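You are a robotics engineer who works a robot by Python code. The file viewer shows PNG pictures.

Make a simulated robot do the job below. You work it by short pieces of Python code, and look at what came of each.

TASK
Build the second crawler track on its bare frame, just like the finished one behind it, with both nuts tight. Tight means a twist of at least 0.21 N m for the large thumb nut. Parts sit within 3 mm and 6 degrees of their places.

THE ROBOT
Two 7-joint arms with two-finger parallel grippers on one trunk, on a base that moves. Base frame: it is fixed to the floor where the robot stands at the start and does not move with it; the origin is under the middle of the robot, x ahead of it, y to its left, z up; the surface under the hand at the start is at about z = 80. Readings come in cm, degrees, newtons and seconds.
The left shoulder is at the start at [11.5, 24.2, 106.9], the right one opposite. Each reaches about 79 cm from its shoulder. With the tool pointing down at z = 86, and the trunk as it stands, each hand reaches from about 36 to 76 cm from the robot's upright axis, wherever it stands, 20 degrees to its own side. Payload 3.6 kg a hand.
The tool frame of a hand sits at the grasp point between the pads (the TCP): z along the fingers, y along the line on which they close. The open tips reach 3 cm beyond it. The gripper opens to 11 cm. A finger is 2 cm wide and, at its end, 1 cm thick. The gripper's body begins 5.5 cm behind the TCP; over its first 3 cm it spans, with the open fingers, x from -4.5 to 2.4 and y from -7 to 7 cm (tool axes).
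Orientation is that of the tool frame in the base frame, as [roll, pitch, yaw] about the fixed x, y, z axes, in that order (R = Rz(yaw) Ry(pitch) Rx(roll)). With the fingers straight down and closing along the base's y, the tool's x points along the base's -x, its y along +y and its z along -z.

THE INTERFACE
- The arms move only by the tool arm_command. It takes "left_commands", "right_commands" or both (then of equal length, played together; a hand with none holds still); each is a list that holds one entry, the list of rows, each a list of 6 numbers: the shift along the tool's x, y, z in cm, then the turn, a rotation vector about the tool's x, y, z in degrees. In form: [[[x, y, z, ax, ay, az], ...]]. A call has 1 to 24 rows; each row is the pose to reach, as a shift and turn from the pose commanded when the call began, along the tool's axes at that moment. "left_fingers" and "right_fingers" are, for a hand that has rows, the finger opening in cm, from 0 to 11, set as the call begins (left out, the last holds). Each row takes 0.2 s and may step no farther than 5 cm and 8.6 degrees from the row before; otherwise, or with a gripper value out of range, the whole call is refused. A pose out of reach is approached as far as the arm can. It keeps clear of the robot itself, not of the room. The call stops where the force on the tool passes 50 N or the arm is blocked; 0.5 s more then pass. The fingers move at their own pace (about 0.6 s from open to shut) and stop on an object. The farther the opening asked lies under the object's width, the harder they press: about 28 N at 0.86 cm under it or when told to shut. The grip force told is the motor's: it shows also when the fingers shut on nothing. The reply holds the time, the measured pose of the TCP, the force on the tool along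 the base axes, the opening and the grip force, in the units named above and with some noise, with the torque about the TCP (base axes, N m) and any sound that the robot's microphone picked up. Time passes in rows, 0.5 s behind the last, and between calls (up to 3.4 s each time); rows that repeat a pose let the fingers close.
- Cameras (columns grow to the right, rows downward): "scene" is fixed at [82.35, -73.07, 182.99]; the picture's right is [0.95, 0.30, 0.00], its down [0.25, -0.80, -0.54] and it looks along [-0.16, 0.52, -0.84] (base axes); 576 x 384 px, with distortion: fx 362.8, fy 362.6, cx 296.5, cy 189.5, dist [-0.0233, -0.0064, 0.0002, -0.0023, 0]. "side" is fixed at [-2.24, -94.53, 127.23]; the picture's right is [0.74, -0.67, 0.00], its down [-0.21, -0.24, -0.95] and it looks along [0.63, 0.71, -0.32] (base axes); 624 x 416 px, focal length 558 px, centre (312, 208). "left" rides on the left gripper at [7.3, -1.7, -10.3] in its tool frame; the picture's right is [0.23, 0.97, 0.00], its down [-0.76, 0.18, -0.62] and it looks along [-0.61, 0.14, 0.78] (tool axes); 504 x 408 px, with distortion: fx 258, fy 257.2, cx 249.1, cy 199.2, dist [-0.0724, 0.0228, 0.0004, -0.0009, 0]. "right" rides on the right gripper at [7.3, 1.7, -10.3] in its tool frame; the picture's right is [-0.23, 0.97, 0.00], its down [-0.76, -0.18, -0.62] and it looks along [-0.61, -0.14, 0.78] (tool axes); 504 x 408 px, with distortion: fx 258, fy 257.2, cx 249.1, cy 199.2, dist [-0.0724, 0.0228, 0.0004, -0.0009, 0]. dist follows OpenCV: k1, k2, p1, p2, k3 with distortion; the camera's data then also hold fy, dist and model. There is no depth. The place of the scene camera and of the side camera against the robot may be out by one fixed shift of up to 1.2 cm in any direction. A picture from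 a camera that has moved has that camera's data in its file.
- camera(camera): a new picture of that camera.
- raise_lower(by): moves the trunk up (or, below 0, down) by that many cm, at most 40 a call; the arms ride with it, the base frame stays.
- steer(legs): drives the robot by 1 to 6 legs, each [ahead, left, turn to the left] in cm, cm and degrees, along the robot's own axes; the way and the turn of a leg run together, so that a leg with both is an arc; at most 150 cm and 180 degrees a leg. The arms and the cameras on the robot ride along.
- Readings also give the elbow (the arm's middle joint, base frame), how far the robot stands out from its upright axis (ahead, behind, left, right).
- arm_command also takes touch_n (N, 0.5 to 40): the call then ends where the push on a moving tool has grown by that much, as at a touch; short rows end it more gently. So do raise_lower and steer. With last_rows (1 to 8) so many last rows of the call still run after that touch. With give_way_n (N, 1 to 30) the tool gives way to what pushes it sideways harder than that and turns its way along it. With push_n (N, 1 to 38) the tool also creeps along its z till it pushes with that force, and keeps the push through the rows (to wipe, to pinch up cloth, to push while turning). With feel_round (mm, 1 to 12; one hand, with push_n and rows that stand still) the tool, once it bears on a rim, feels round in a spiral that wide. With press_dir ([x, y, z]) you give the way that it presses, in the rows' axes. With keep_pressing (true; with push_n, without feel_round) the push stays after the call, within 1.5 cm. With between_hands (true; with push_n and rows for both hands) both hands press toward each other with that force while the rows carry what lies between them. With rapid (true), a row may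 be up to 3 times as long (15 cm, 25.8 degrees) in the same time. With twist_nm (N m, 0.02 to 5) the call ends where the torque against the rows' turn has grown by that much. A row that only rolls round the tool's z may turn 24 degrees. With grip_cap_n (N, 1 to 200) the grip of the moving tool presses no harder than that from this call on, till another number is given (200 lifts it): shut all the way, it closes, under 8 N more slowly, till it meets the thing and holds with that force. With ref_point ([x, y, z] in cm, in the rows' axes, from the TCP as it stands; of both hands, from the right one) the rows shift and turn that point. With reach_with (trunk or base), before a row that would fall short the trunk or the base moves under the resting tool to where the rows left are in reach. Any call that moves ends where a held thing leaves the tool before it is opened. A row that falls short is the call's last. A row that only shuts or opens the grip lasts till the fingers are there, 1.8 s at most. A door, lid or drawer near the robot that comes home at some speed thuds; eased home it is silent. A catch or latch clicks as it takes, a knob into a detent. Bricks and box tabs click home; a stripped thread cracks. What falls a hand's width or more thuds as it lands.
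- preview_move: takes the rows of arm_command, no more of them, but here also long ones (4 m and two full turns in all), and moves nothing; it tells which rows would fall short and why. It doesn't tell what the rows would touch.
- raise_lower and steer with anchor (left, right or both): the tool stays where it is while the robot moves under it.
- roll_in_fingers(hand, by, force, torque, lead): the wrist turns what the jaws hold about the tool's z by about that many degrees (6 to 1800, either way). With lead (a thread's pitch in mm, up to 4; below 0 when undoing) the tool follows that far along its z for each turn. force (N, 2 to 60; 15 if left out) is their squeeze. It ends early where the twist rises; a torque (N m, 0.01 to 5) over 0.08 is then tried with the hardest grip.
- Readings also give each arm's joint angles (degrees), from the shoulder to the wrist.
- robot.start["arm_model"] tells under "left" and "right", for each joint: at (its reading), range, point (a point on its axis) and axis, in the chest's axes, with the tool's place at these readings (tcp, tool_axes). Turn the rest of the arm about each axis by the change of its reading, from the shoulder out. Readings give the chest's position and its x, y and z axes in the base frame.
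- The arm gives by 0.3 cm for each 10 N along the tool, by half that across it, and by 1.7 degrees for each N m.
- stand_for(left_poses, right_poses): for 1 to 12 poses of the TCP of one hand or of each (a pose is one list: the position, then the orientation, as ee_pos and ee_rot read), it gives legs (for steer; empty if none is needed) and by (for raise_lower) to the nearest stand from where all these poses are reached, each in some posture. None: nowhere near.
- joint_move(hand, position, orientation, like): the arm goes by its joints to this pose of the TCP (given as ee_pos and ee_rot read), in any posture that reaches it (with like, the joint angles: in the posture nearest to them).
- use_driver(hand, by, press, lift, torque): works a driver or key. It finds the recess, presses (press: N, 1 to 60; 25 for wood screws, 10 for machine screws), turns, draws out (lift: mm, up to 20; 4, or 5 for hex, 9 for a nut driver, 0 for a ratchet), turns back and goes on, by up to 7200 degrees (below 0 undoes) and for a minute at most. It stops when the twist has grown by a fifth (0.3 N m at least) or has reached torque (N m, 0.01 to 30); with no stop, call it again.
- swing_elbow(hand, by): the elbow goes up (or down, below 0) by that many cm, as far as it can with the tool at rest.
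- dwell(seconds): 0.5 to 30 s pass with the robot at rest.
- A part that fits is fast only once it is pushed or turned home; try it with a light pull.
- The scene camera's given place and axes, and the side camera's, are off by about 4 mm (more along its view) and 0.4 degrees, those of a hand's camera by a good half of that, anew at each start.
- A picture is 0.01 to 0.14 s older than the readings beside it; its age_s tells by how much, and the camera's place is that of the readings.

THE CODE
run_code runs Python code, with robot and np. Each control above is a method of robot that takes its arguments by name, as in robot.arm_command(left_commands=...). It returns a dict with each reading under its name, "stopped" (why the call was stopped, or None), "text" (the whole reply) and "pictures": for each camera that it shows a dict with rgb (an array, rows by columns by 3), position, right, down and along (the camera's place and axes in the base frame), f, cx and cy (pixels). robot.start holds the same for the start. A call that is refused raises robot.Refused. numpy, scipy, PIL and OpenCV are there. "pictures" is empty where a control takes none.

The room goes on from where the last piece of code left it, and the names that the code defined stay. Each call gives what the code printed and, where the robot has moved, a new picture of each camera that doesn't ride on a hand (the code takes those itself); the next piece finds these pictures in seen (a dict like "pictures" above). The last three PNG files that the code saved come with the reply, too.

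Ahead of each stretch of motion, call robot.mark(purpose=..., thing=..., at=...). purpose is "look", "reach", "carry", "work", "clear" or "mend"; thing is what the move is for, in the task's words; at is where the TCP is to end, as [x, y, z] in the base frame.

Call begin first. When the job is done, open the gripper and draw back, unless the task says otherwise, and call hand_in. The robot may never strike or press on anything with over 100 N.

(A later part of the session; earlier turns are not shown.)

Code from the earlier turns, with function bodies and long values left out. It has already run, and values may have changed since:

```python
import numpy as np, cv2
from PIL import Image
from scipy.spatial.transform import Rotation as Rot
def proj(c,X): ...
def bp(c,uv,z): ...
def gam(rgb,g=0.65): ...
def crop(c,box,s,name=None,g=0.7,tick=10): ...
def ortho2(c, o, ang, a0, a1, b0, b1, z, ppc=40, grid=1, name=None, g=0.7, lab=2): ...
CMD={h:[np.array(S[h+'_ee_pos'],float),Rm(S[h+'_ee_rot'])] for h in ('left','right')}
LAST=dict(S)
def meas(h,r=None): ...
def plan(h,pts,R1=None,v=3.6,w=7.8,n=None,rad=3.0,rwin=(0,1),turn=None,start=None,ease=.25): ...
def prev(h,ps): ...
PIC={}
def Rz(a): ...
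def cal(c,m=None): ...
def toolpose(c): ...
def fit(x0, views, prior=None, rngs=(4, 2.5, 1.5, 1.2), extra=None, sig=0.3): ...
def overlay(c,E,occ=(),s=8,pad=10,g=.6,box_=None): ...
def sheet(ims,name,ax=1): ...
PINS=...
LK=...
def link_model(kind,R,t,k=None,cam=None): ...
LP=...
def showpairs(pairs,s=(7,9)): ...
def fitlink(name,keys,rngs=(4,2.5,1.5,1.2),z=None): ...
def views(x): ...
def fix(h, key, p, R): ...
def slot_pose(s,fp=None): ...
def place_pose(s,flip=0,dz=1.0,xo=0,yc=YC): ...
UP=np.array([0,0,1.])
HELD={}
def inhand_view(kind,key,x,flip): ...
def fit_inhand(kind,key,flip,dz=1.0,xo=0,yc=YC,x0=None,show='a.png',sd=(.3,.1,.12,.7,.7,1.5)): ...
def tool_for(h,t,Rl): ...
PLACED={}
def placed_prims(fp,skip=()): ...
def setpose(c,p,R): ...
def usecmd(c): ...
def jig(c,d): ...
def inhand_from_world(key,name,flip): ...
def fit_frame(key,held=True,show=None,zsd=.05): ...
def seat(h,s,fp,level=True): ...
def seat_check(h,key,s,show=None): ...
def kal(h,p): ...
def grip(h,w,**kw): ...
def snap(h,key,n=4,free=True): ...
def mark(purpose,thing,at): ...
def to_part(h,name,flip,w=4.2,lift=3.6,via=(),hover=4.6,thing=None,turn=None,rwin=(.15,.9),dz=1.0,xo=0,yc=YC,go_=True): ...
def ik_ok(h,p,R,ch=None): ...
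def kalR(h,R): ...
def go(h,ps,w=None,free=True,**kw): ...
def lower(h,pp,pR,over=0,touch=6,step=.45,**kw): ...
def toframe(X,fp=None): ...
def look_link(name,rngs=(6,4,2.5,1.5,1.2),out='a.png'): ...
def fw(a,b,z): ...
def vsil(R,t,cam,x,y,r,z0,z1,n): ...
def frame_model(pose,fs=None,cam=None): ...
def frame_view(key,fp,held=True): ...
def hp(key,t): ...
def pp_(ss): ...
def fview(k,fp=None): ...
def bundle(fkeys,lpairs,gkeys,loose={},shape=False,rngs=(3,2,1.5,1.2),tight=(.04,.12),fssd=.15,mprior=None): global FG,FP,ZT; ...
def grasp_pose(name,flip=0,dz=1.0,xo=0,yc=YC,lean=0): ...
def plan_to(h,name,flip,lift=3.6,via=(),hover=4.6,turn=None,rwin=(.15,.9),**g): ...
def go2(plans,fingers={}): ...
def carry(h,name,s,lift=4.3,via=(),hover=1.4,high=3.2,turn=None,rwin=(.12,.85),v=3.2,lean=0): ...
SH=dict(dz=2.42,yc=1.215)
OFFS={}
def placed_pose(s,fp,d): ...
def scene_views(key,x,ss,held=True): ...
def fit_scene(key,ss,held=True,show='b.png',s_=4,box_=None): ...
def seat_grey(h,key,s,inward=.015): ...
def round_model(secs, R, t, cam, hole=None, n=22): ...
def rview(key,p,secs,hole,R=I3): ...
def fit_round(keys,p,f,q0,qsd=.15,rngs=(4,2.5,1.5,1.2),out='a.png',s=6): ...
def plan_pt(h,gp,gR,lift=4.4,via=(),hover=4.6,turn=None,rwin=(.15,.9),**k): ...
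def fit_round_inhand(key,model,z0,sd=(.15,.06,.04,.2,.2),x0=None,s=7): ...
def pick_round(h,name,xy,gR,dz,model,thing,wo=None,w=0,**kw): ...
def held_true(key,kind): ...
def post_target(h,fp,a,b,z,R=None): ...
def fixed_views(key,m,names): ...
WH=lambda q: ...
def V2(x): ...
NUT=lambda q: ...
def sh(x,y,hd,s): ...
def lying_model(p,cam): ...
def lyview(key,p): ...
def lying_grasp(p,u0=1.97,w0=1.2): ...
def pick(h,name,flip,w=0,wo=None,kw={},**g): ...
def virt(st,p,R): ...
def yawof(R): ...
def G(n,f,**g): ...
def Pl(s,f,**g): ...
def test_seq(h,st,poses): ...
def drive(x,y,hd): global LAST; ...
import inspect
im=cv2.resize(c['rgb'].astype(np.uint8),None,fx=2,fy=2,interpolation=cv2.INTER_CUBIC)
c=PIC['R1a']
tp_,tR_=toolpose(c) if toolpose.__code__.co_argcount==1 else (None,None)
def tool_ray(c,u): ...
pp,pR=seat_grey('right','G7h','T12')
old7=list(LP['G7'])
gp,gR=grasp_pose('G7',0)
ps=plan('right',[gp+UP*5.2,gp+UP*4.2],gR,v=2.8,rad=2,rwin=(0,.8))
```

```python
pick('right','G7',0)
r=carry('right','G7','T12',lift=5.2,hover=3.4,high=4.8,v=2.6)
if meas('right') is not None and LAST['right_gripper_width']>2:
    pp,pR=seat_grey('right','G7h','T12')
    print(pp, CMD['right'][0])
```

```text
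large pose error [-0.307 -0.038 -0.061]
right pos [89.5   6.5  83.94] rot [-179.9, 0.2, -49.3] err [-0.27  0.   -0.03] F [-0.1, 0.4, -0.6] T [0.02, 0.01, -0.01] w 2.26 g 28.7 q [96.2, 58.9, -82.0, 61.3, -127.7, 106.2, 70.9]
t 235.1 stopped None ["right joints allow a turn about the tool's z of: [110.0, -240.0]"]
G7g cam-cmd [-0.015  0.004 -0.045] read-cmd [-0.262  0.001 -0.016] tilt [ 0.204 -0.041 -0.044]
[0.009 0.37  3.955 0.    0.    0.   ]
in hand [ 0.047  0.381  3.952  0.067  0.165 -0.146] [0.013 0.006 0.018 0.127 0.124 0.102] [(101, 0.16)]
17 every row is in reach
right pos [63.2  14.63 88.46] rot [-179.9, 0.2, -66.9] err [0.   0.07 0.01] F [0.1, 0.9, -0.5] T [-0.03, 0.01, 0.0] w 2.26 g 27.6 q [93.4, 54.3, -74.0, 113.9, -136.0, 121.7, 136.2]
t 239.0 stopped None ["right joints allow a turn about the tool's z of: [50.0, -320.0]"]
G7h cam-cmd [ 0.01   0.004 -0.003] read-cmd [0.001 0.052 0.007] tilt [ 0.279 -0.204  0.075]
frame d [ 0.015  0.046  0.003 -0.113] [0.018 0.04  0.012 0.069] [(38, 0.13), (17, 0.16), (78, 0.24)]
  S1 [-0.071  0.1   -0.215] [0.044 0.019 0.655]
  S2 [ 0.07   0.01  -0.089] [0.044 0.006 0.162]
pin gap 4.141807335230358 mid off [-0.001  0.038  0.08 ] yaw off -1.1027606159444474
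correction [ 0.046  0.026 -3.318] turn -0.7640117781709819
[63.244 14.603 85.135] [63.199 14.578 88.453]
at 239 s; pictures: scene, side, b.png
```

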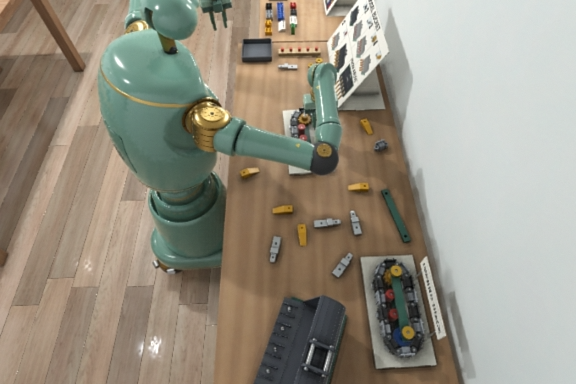

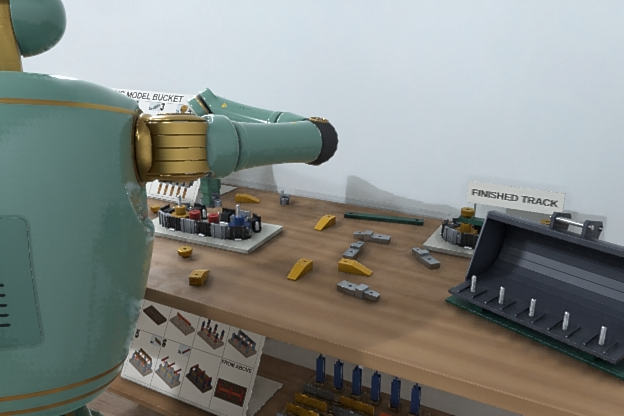

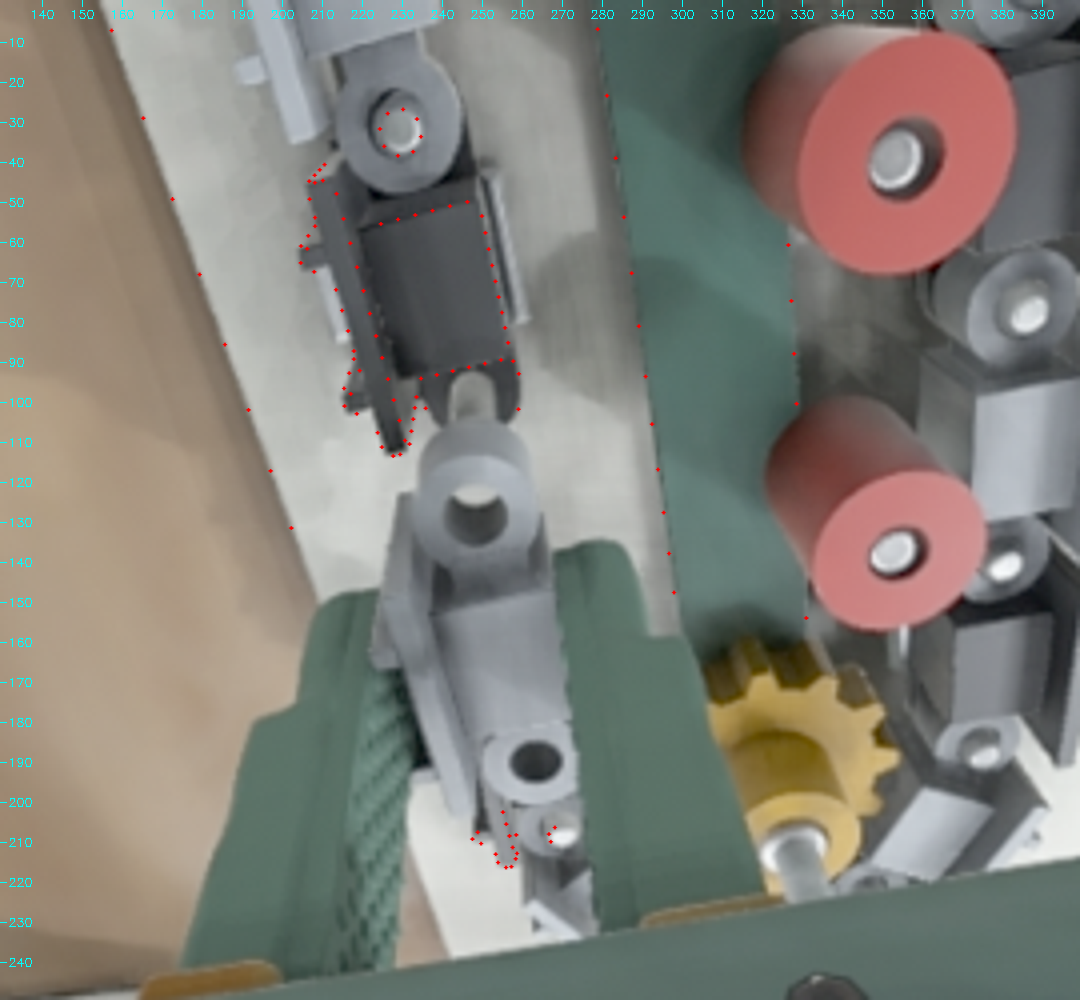

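```python
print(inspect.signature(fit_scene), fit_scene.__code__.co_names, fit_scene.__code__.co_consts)
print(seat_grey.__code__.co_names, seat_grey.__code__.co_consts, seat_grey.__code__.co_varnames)
print(OFFS, LK, PINS)
sheet([crop(PIC['R1h'],(150,0,310,80),8) if False else None]) if False else None
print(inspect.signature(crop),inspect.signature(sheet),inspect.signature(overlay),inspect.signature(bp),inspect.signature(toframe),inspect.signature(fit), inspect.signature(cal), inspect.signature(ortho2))
```

```text
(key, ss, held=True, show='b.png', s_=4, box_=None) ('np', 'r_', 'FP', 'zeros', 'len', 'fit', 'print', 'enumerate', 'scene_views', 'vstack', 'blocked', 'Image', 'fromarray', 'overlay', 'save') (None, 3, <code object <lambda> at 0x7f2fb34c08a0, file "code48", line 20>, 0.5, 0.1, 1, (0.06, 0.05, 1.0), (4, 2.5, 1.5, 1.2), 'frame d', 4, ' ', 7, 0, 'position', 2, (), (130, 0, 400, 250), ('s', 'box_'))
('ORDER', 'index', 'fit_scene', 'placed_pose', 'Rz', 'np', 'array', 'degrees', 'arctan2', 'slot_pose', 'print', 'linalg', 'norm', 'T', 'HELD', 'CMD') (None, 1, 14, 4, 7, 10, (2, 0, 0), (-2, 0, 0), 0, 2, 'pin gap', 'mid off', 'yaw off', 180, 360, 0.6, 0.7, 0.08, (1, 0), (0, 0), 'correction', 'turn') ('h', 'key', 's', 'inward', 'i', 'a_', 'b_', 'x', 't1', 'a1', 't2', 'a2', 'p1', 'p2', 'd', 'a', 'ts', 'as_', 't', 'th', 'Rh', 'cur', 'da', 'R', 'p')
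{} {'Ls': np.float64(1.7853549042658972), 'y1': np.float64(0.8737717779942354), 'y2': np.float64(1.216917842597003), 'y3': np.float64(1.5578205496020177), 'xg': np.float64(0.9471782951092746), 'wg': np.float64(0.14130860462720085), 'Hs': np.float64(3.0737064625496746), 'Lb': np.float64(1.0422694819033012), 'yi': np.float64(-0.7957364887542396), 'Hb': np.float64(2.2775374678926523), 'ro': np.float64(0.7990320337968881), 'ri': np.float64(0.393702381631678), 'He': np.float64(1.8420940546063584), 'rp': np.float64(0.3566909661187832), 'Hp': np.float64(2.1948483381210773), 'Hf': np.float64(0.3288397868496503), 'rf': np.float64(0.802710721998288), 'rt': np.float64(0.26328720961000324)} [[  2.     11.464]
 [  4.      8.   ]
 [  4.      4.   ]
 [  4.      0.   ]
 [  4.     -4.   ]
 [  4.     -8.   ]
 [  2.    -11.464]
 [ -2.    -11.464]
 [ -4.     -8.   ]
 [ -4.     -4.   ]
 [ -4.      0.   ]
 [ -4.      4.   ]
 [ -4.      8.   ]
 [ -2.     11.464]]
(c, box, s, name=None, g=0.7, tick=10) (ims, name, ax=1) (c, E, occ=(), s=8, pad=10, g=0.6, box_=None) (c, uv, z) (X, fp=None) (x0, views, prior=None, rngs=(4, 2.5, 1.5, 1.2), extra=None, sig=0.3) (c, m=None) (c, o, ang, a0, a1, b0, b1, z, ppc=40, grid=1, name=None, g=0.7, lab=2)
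at 239 s; pictures: none, as the robot has not moved
```

```python
res={}
for k in ('R1h','R1s'):
    res[k]=fit_scene(k,['S1','S2'],held=False,show=k+'.png',s_=5,box_=(90,0,400,110))
    x=res[k]
    for j,s in enumerate(['S1','S2']):
        t,a=placed_pose(s,x[:4],x[4+3*j:7+3*j])
        for sg in (1,-1):
            print(k,s,np.round(toframe(t+Rz(a)@np.array([2.*sg,0,0]),x[:4]),3))
```

```text
frame d [ 0.006 -0.014 -0.032  0.078] [0.004 0.006 0.008 0.026] [(80, 0.21), (103, 0.33), (58, 0.19)]
  S1 [-0.166  0.009 -3.144] [0.009 0.005 0.119]
  S2 [ 0.073 -0.018  0.062] [0.008 0.006 0.144]
R1h S1 [3.899 4.169 0.08 ]
R1h S1 [4.119 8.163 0.08 ]
R1h S2 [ 3.984 -4.073  0.08 ]
R1h S2 [ 3.98  -0.073  0.08 ]
frame d [-0.008  0.021 -0.109 -0.025] [0.004 0.006 0.009 0.033] [(62, 0.2), (101, 0.33), (56, 0.28)]
  S1 [-0.152 -0.002 -3.009] [0.008 0.006 0.112]
  S2 [ 0.058 -0.025  0.262] [0.01  0.005 0.125]
R1s S1 [3.893 4.155 0.08 ]
R1s S1 [4.103 8.149 0.08 ]
R1s S2 [ 3.984 -4.058  0.08 ]
R1s S2 [ 3.966 -0.059  0.08 ]
at 239 s; pictures: R1h.png, R1s.png
```

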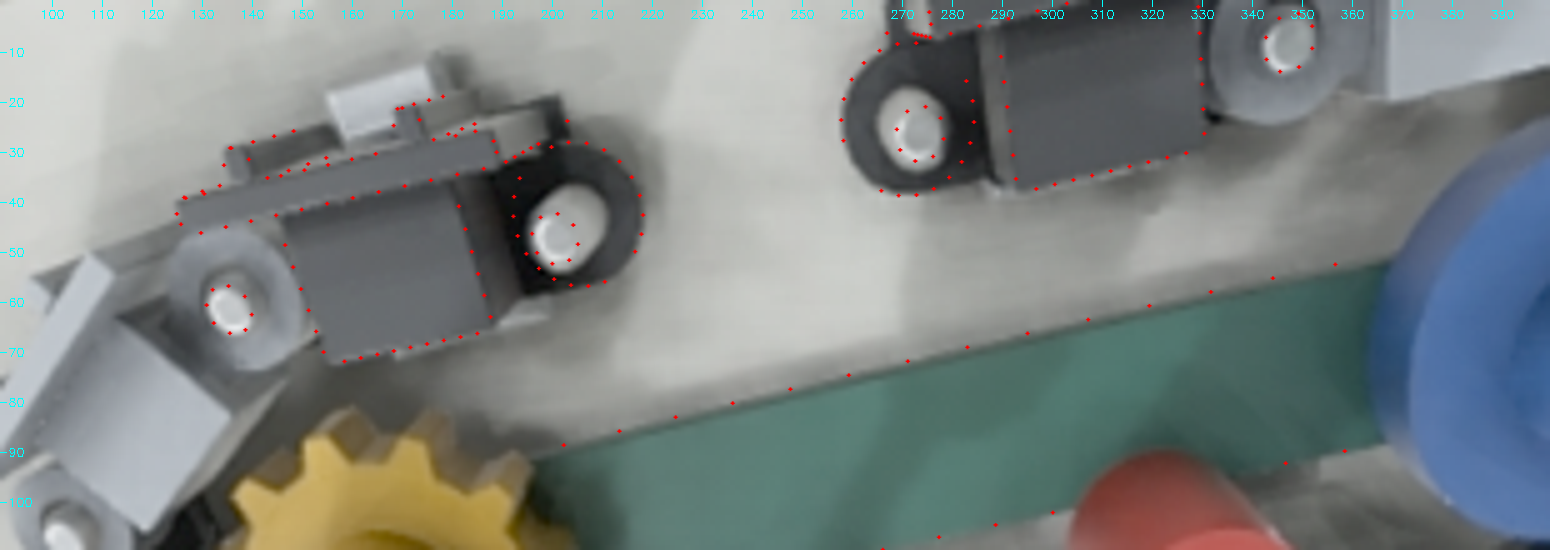

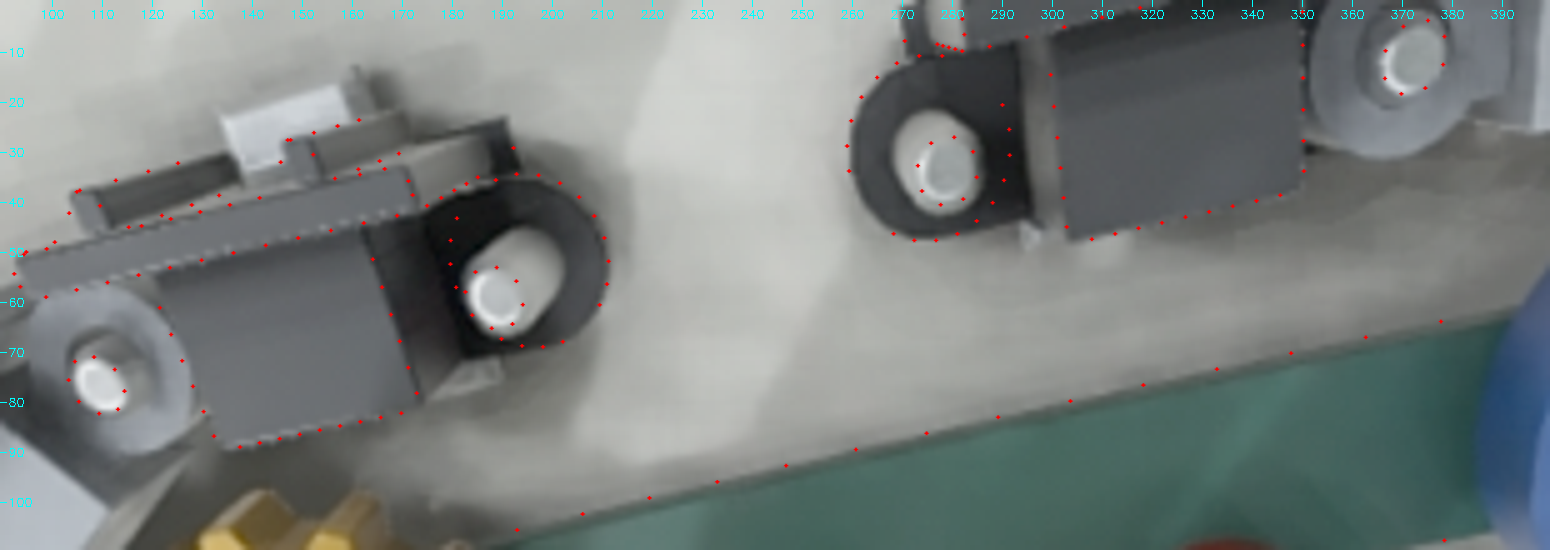

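```python
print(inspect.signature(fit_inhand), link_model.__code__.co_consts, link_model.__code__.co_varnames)
oldH=HELD['right']
fit_inhand('G7h','G',x0=oldH[2],sd=(0.1, 0.06, 0.03, 0.15, 0.15, 0.5),show='a.png') if 'kind' in inspect.signature(fit_inhand).parameters or True else None
print(HELD['right'][2]-oldH[2])
c=PIC['G7h']; tp_,tR_=toolpose(c)
t,Rh,_=HELD['right']
E=[]
im=cv2.resize(gam(c['rgb'][90:150,220:280],.8) if False else c['rgb'][90:150,220:280].astype(np.uint8),None,fx=14,fy=14,interpolation=cv2.INTER_CUBIC)
for z,col in ((0.2,(255,0,0)),(0.4,(0,255,0)),(0.6,(0,0,255)),(1.842,(255,255,0))):
    for a in np.radians(np.arange(-60,61,15)):
        X=tp_+tR_@(t+Rh@np.array([2+.8*np.cos(a),.8*np.sin(a),z]))
        u=np.array(proj(c,X)).ravel()
        cv2.circle(im,(int((u[0]-220+.5)*14),int((u[1]-90+.5)*14)),2,col,-1)
Image.fromarray(im).save('b.png')
```

```text
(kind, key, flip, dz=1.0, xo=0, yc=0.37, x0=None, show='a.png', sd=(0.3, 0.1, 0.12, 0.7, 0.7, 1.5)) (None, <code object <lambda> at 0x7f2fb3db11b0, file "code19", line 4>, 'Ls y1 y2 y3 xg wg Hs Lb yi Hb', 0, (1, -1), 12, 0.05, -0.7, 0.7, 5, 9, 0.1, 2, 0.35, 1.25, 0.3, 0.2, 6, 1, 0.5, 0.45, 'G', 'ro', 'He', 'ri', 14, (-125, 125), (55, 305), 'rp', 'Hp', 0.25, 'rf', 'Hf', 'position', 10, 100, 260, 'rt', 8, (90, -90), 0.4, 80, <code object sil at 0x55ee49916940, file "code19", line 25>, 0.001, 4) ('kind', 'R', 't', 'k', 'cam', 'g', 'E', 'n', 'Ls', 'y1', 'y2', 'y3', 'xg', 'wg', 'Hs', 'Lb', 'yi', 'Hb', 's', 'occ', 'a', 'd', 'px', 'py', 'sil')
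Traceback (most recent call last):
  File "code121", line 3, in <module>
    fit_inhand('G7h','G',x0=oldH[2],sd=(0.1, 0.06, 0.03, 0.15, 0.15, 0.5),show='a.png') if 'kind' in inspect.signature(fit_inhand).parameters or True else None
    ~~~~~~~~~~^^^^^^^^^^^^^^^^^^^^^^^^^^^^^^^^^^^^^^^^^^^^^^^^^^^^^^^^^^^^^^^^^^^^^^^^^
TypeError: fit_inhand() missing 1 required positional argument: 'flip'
at 239 s; pictures: none, as the robot has not moved
```

```python
oldH=HELD['right']
fit_inhand('G','G7h',0,x0=oldH[2],sd=(0.1, 0.06, 0.03, 0.15, 0.15, 0.5),show='a.png')
print(HELD['right'][2]-oldH[2])
c=PIC['G7h']; tp_,tR_=toolpose(c)
t,Rh,_=HELD['right']
im=cv2.resize(c['rgb'][90:150,220:280].astype(np.uint8),None,fx=14,fy=14,interpolation=cv2.INTER_CUBIC)
for z,col in ((0.2,(255,0,0)),(0.4,(0,255,0)),(0.6,(0,0,255)),(1.842,(255,255,0))):
    for a in np.radians(np.arange(-60,61,15)):
        X=tp_+tR_@(t+Rh@np.array([2+.8*np.cos(a),.8*np.sin(a),z]))
        u=np.array(proj(c,X)).ravel()
        cv2.circle(im,(int((u[0]-220+.5)*14),int((u[1]-90+.5)*14)),2,col,-1)
    for a in np.radians(np.arange(-60,61,20)):
        X=tp_+tR_@(t+Rh@np.array([2-.394*np.cos(a),.394*np.sin(a),z]))
        u=np.array(proj(c,X)).ravel()
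        cv2.circle(im,(int((u[0]-220+.5)*14),int((u[1]-90+.5)*14)),1,col,-1)
Image.fromarray(im).save('b.png')
```

```text
in hand [ 0.047  0.379  3.957 -0.044  0.25  -0.023] [0.013 0.006 0.018 0.13  0.124 0.102] [(100, 0.14)]
[ 0.    -0.002  0.005 -0.111  0.085  0.123]
at 239 s; pictures: a.png, b.png
```

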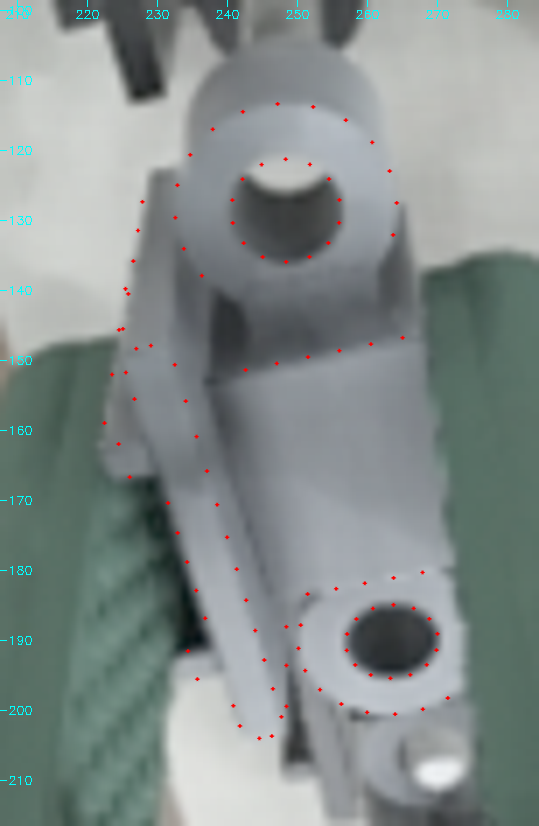

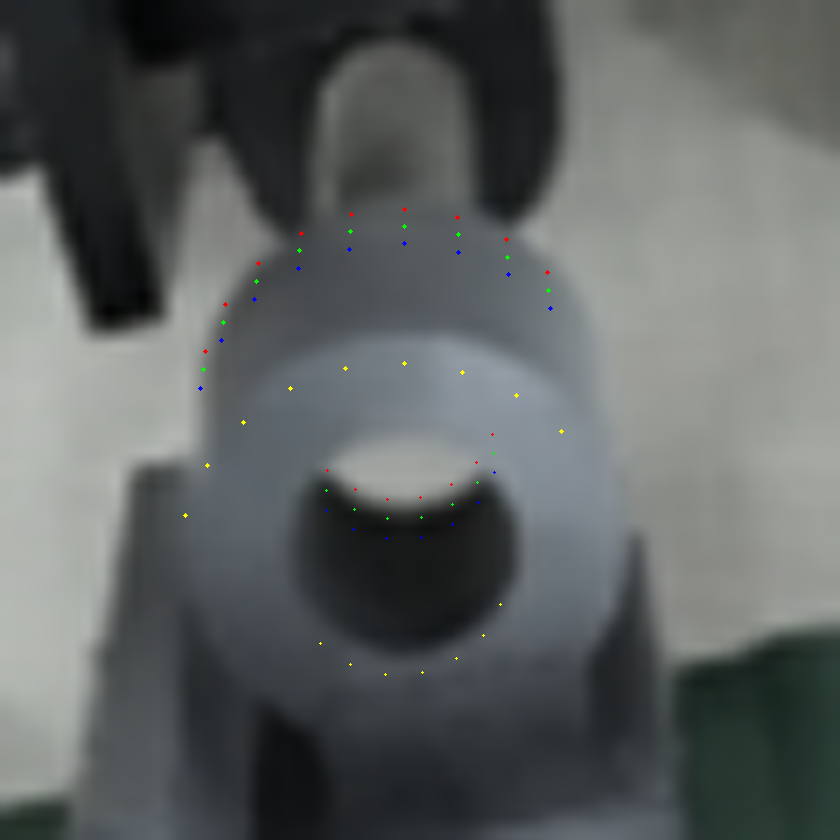

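```python
x=fit_scene('G7h',['S1','S2'],show=None) if False else fit_scene('G7h',['S1','S2'])
t2,a2=placed_pose('S2',x[:4],x[7:10])
P2=t2+Rz(a2)@np.array([-2.,0,0])
P1=P2+Rz(x[3])@np.array([-.079,4.228,0])
print(toframe(P1,x[:4]),toframe(P2,x[:4]),P1,P2)
d=(P2-P1); al=np.degrees(np.arctan2(d[1],d[0])); d/=np.linalg.norm(d)
t,Rh,_=HELD['right']
def tool_from_link(e_link,Xw,yaw,tilt):
    # link point e_link at world Xw; tilt>0 lowers the -x end
    Rl=Rz(yaw)@Rot.from_euler('y',-tilt,degrees=True).as_matrix()
    R=Rl@Rh.T
    o=Xw-Rl@np.array(e_link,float)
    return o-R@t,R
top=P2[2]-.08+.03+LK['Hp']   # pin top
print('pin top',top,'seat z',P2[2])
e1=(-2,0,.4); e2=(2,0,.4)
W=[]
W.append(tool_from_link(e1,np.r_[P1[:2],top+1.3],al,2.5))
W.append(tool_from_link(e1,np.r_[P1[:2],top+.85],al,5.5))
W.append(tool_from_link(e1,np.r_[P1[:2],top+.45],al,6))
W.append(tool_from_link(e1,np.r_[P1[:2],top+.15],al,6))
W.append(tool_from_link(e1,np.r_[P1[:2],top-.12],al,6))
W.append(tool_from_link(e1,np.r_[P1[:2],top-.32],al,6))
W.append(tool_from_link(e2,np.r_[P2[:2]-.13*d[:2],top+.1],al,6))
W.append(tool_from_link(e2,np.r_[P2[:2]-.02*d[:2],top+.1],al,6))
W.append(tool_from_link(e2,np.r_[P2[:2]-.02*d[:2],top-.1],al,4))
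W.append(tool_from_link(e2,np.r_[P2[:2]-.02*d[:2],top-.4],al,1.7))
for z in (-.75,-1.1,-1.45,P2[2]+.4-top+.1,P2[2]+.4-top):
    W.append(tool_from_link(e2,np.r_[P2[:2]-.02*d[:2],top+z],al,0))
print(CMD['right'][0],yawof(CMD['right'][1]))
for p,R in W:
    E1=p+R@(t+Rh@np.array(e1));E2=p+R@(t+Rh@np.array(e2))
    print(np.round(p,2),round(yawof(R),2),'e1',np.round([(E1-P1)@d,E1[2]-top],2),'e2',np.round([(E2-P2)@d,E2[2]-top],2))
print(prev('right',W))
```

```text
frame d [ 0.015  0.046  0.003 -0.113] [0.018 0.04  0.012 0.069] [(38, 0.13), (17, 0.16), (78, 0.24)]
  S1 [-0.071  0.101 -0.208] [0.044 0.019 0.655]
  S2 [ 0.07   0.01  -0.089] [0.044 0.006 0.162]
[3.934 4.158 0.08 ] [ 4.013 -0.07   0.08 ] [61.977 16.366 81.183] [63.713 12.511 81.183]
pin top 83.32755885512438 seat z 81.1827105170033
[63.199 14.578 88.453] -66.87614959628101
[63.06 14.87 88.27] -65.79 e1 [0.  1.3] e2 [-0.23  1.47]
[62.98 15.04 87.91] -65.79 e1 [0.   0.85] e2 [-0.25  1.23]
[62.97 15.07 87.52] -65.79 e1 [0.   0.45] e2 [-0.25  0.87]
[62.97 15.07 87.22] -65.79 e1 [0.   0.15] e2 [-0.25  0.57]
[62.97 15.07 86.95] -65.79 e1 [ 0.   -0.12] e2 [-0.25  0.3 ]
[62.97 15.07 86.75] -65.79 e1 [ 0.   -0.32] e2 [-0.25  0.1 ]
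[63.02 14.96 86.75] -65.79 e1 [ 0.12 -0.32] e2 [-0.13  0.1 ]
[63.07 14.86 86.75] -65.79 e1 [ 0.23 -0.32] e2 [-0.02  0.1 ]
[63.11 14.76 86.64] -65.79 e1 [ 0.22 -0.38] e2 [-0.02 -0.1 ]
[63.17 14.63 86.42] -65.79 e1 [ 0.21 -0.52] e2 [-0.02 -0.4 ]
[63.21 14.53 86.14] -65.79 e1 [ 0.21 -0.75] e2 [-0.02 -0.75]
[63.21 14.53 85.79] -65.79 e1 [ 0.21 -1.1 ] e2 [-0.02 -1.1 ]
[63.21 14.53 85.44] -65.79 e1 [ 0.21 -1.45] e2 [-0.02 -1.45]
[63.21 14.53 85.24] -65.79 e1 [ 0.21 -1.64] e2 [-0.02 -1.64]
[63.21 14.53 85.14] -65.79 e1 [ 0.21 -1.74] e2 [-0.02 -1.74]
every row is in reach
at 239 s; pictures: scene, side, b.png
```

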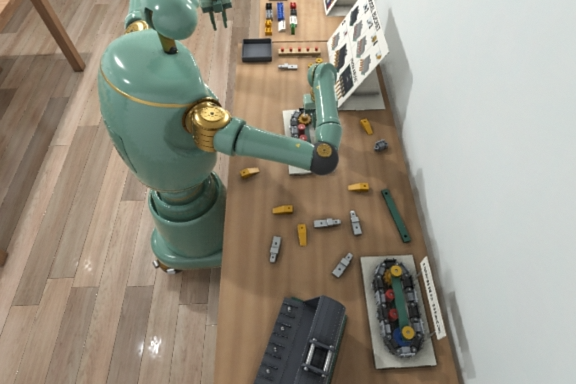

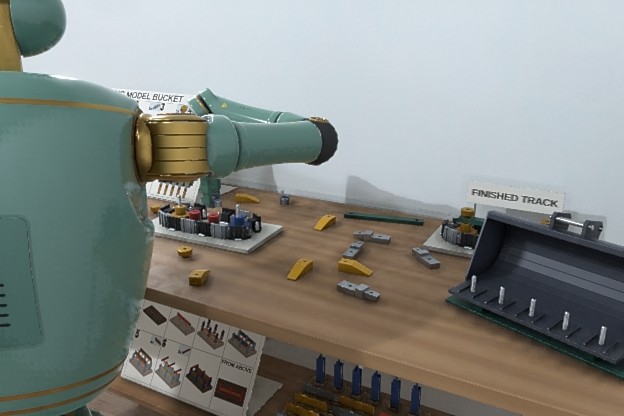

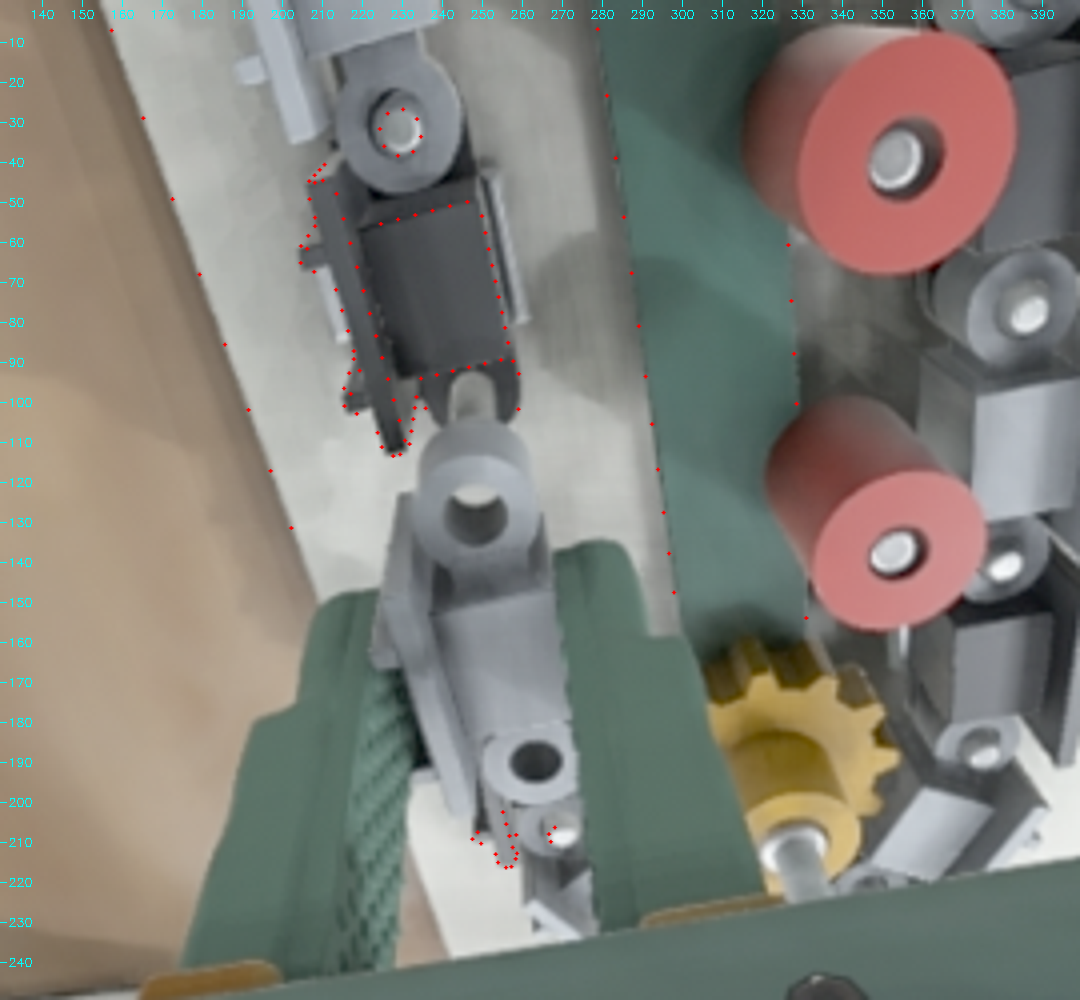

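```python
W1=[(p-UP*(0.05 if i>=5 else 0),R) for i,(p,R) in enumerate(W[:8])]
mark('carry','grey track link',W[-1][0])
r=go('right',W1,touch_n=6)
snap('right','G7i',free=False)
x=fit_scene('G7i',['S1','S2'])
c=PIC['G7i']; tp_,tR_=toolpose(c)
t2,a2=placed_pose('S2',x[:4],x[7:10]); Q2=t2+Rz(a2)@np.array([-2.,0,0])
E2=tp_+tR_@(t+Rh@np.array(e2)); E1=tp_+tR_@(t+Rh@np.array(e1))
print('e2-pin',np.round(Rz(al).T@(E2-Q2-UP*(LK['Hp']-.05)),3),'e1 z',E1[2]-Q2[2]-LK['Hp']+.05)
```

```text
right pos [62.86 14.96 86.76] rot [-179.8, -5.6, -66.0] err [-0.21  0.1   0.06] F [0.1, -0.4, -0.4] T [0.02, 0.0, -0.01] w 2.26 g 28.4 q [95.1, 50.7, -79.4, 111.2, -139.5, 125.1, 134.7]
t 240.9 stopped None ["right joints allow a turn about the tool's z of: [50.0, -320.0]"]
G7i cam-cmd [ 0.007 -0.012 -0.073] read-cmd [-0.168  0.079  0.046] tilt [ 0.077 -0.248 -0.093]
frame d [-0.007 -0.012 -0.01   0.174] [0.018 0.04  0.011 0.077] [(35, 0.13), (14, 0.16), (71, 0.15)]
  S1 [-0.054  0.077 -0.452] [0.043 0.014 0.59 ]
  S2 [ 0.054  0.021 -0.01 ] [0.043 0.006 0.163]
e2-pin [-0.062  0.009  0.071] e1 z -0.3443657024361196
at 241 s; pictures: scene, side, b.png
```

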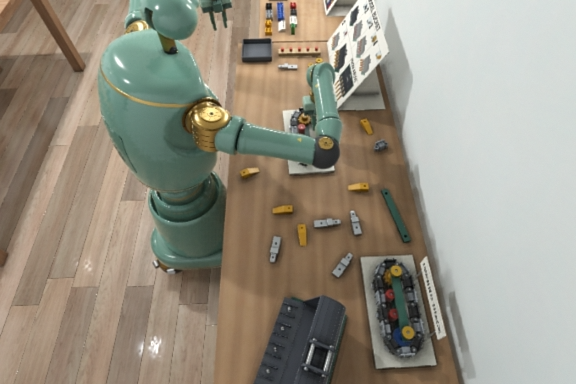

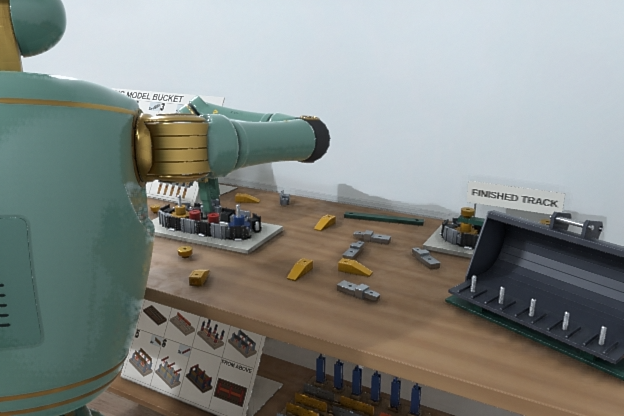

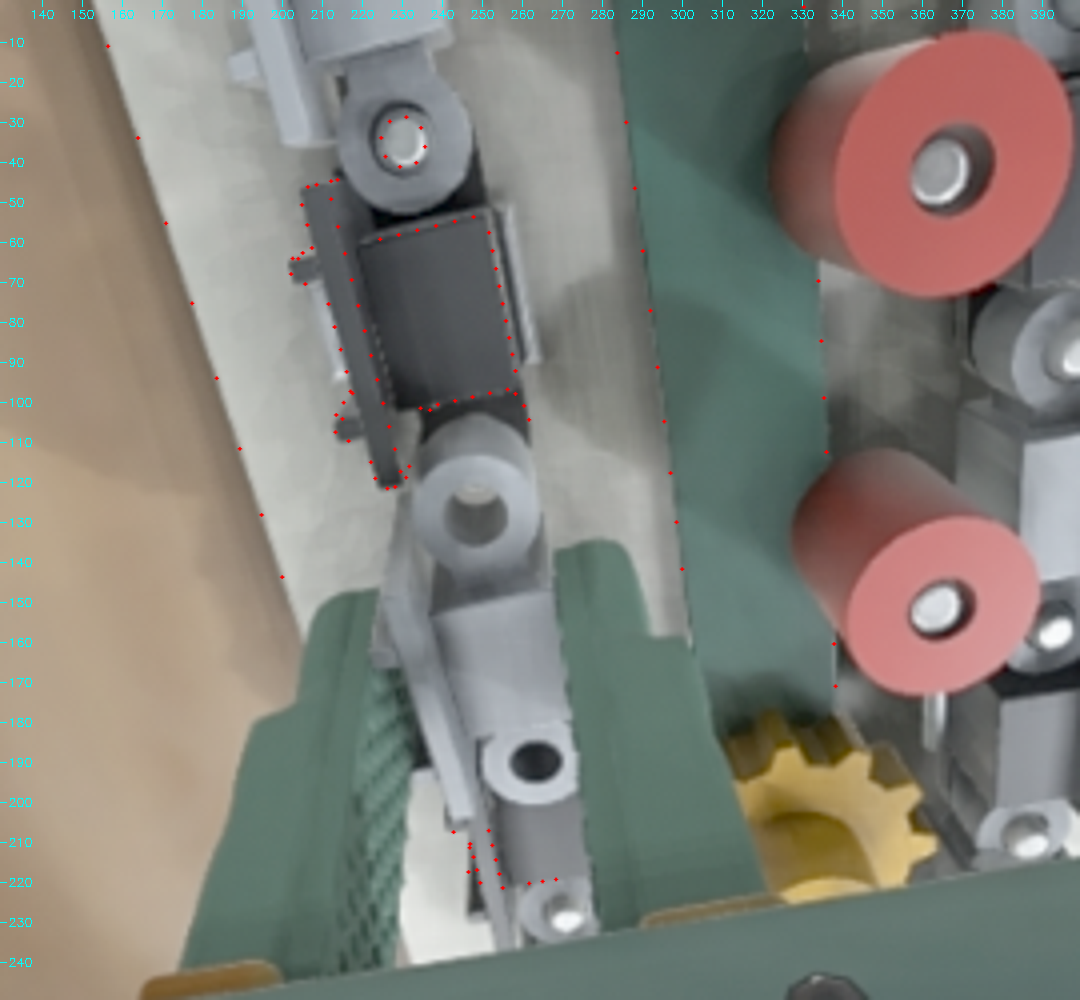

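```python
W2=[(p+d*0.035-UP*0.03,R) for p,R in W[8:]]
r=go('right',W2,touch_n=7)
snap('right','G7s',free=False)
print(seat_check('right','G7s','T12'))
x=fit_scene('G7s',['S1','S2'])
```

```text
right pos [63.18 14.49 85.27] rot [-179.7, 0.2, -65.8] err [-0.05 -0.01  0.16] F [0.5, -0.3, 2.7] T [-0.03, -0.03, -0.01] w 2.26 g 27.7 q [88.7, 54.6, -74.4, 113.9, -137.6, 117.0, 137.1]
t 242.6 stopped None ["right joints allow a turn about the tool's z of: [50.0, -320.0]"]
G7s cam-cmd [-0.004 -0.089 -0.051] read-cmd [-0.04 -0.01  0.13] tilt [ 0.159 -0.208 -0.058]
frame d [-0.026 -0.012 -0.055  0.257] [(22, 0.09)] link in slot (along,out,up) [0.074 0.044 0.136] yaw 0.6973243398487057
[59.954 10.938 81.045 23.537]
frame d [-0.032  0.009 -0.048  0.201] [0.018 0.04  0.014 0.09 ] [(22, 0.13), (18, 0.19), (70, 0.19)]
  S1 [-0.04   0.047  0.074] [0.043 0.02  0.677]
  S2 [ 0.04   0.065 -0.036] [0.043 0.005 0.16 ]
at 243 s; pictures: scene, side, b.png
```

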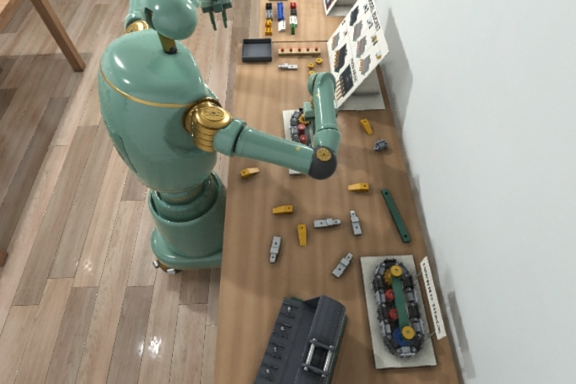

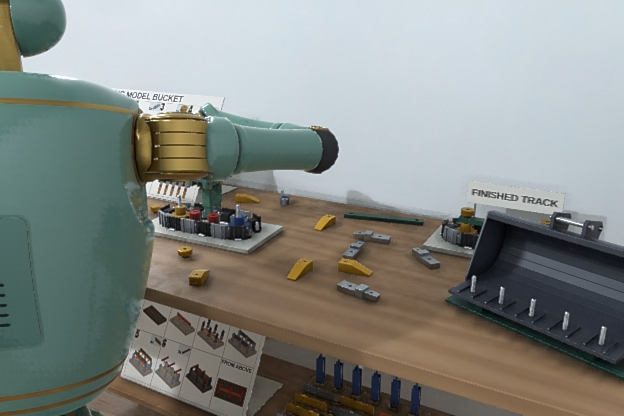

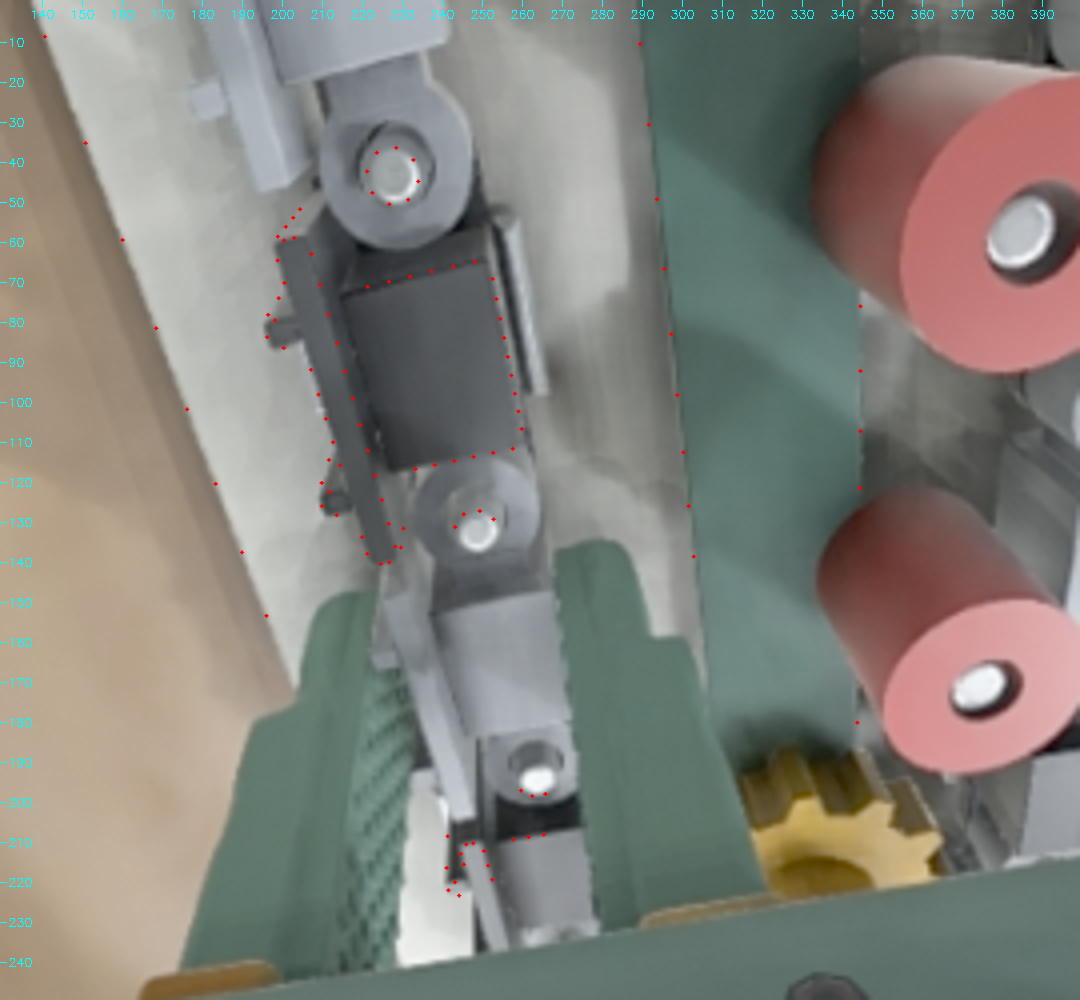

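```python
PLACED['T12']='G7'
mark('clear','grey track link',CMD['right'][0]+UP*4.4)
grip('right',3.2)
for k,bx in (('G5a',(0,130,220,400)),):
    x=fit_scene(k,['S3','S4'],held=False,show='a.png',s_=4,box_=bx)
    for j,s in enumerate(['S3','S4']):
        t_,a=placed_pose(s,x[:4],x[4+3*j:7+3*j])
        for sg in (1,-1):
            print(k,s,np.round(toframe(t_+Rz(a)@np.array([2.*sg,0,0]),x[:4]),3))
ps,ok,gp=plan_to('right','G6',1,lift=4.4,hover=3.4,rwin=(.25,.92),**SH)
print(ok,gp)
for p,R in ps: print(np.round(p,1), round(yawof(R)))
```

```text
right pos [63.14 14.54 85.17] rot [-179.8, 0.2, -65.8] err [-0.08  0.04  0.03] F [0.4, 0.7, 0.0] T [-0.01, 0.01, -0.01] w 3.2 g 0.1 q [88.5, 54.7, -74.4, 113.9, -137.6, 116.9, 137.2]
t 243.4 stopped None ["right joints allow a turn about the tool's z of: [50.0, -320.0]"]
frame d [-0.083  0.018 -0.082  0.088] [0.015 0.011 0.015 0.078] [(41, 0.17), (103, 0.3), (92, 0.25)]
  S3 [-0.019  0.002 -0.274] [0.009 0.01  0.256]
  S4 [-0.026  0.06   0.391] [0.017 0.009 0.23 ]
G5a S3 [  2.003 -11.444   0.08 ]
G5a S3 [ 4.02  -7.989  0.08 ]
G5a S4 [-4.051 -8.059  0.08 ]
G5a S4 [ -2.027 -11.509   0.08 ]
right 19 every row is in reach
True [85.479 16.336 85.391]
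[63.2 14.5 85.3] -66
[63.2 14.5 85.9] -66
[63.2 14.5 86.9] -66
[63.4 14.5 88.2] -66
[64.6 14.6 89.3] -66
[66.5 14.8 89.5] -66
[68.3 14.9 89.6] -74
[70.1 15.1 89.6] -81
[72.  15.2 89.6] -89
[73.8 15.4 89.6] -96
[75.6 15.5 89.6] -104
[77.5 15.7 89.6] -111
[79.3 15.8 89.6] -119
[81.2 16.  89.6] -126
[82.9 16.1 89.6] -133
[84.2 16.2 89.5] -138
[85.2 16.3 89.4] -138
[85.5 16.3 89. ] -138
[85.5 16.3 88.8] -138
at 243 s; pictures: scene, side, a.png
```

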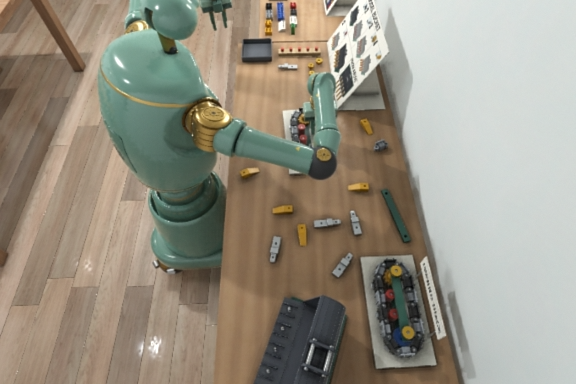

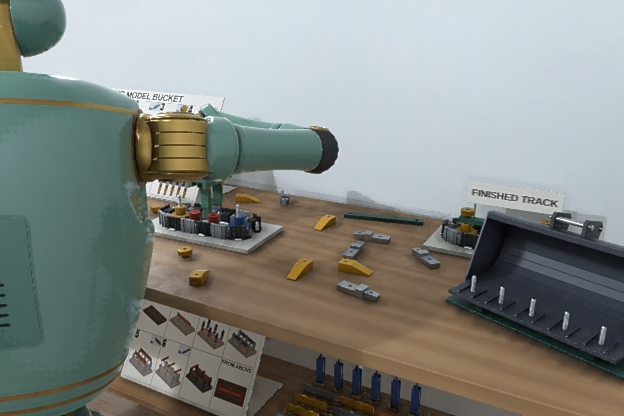

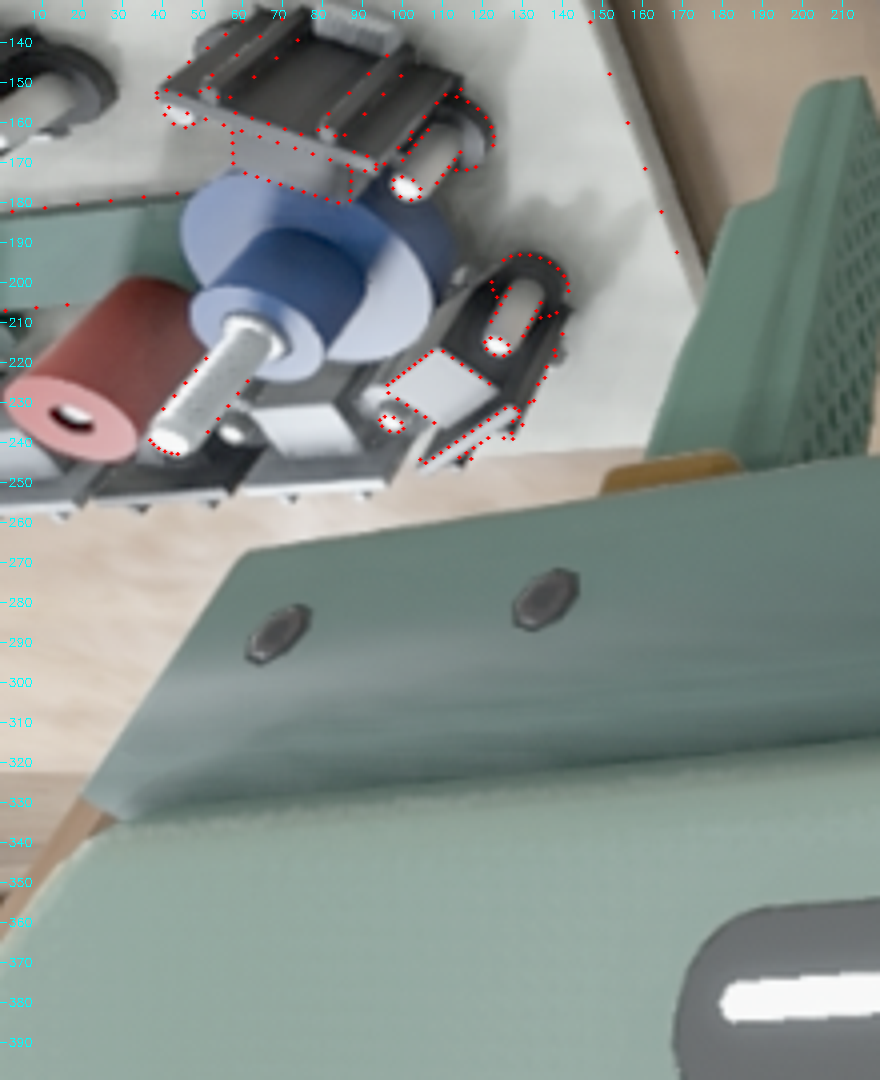

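```python
mark('reach','grey track link',gp)
r=go('right',ps)
snap('right','G6a')
look_link('G6')
```

```text
right pos [85.39 16.49 88.58] rot [179.8, 0.1, -137.7] err [-0.09  0.15 -0.21] F [-0.2, 0.0, 0.3] T [-0.02, 0.03, 0.03] w 3.2 g 0.0 q [96.3, 44.9, -69.2, 57.4, -145.2, 121.8, 159.0]
t 247.5 stopped None ["right joints allow a turn about the tool's z of: [20.0, -340.0]"]
G6a cam-cmd [0.01  0.022 0.035] read-cmd [-0.073  0.117 -0.175] tilt [ 0.034 -0.051 -0.092]
G6 [86.291 15.434 42.119] [0.004 0.003 0.112] [(129, 0.15)]
at 248 s; pictures: scene, side, a.png
```

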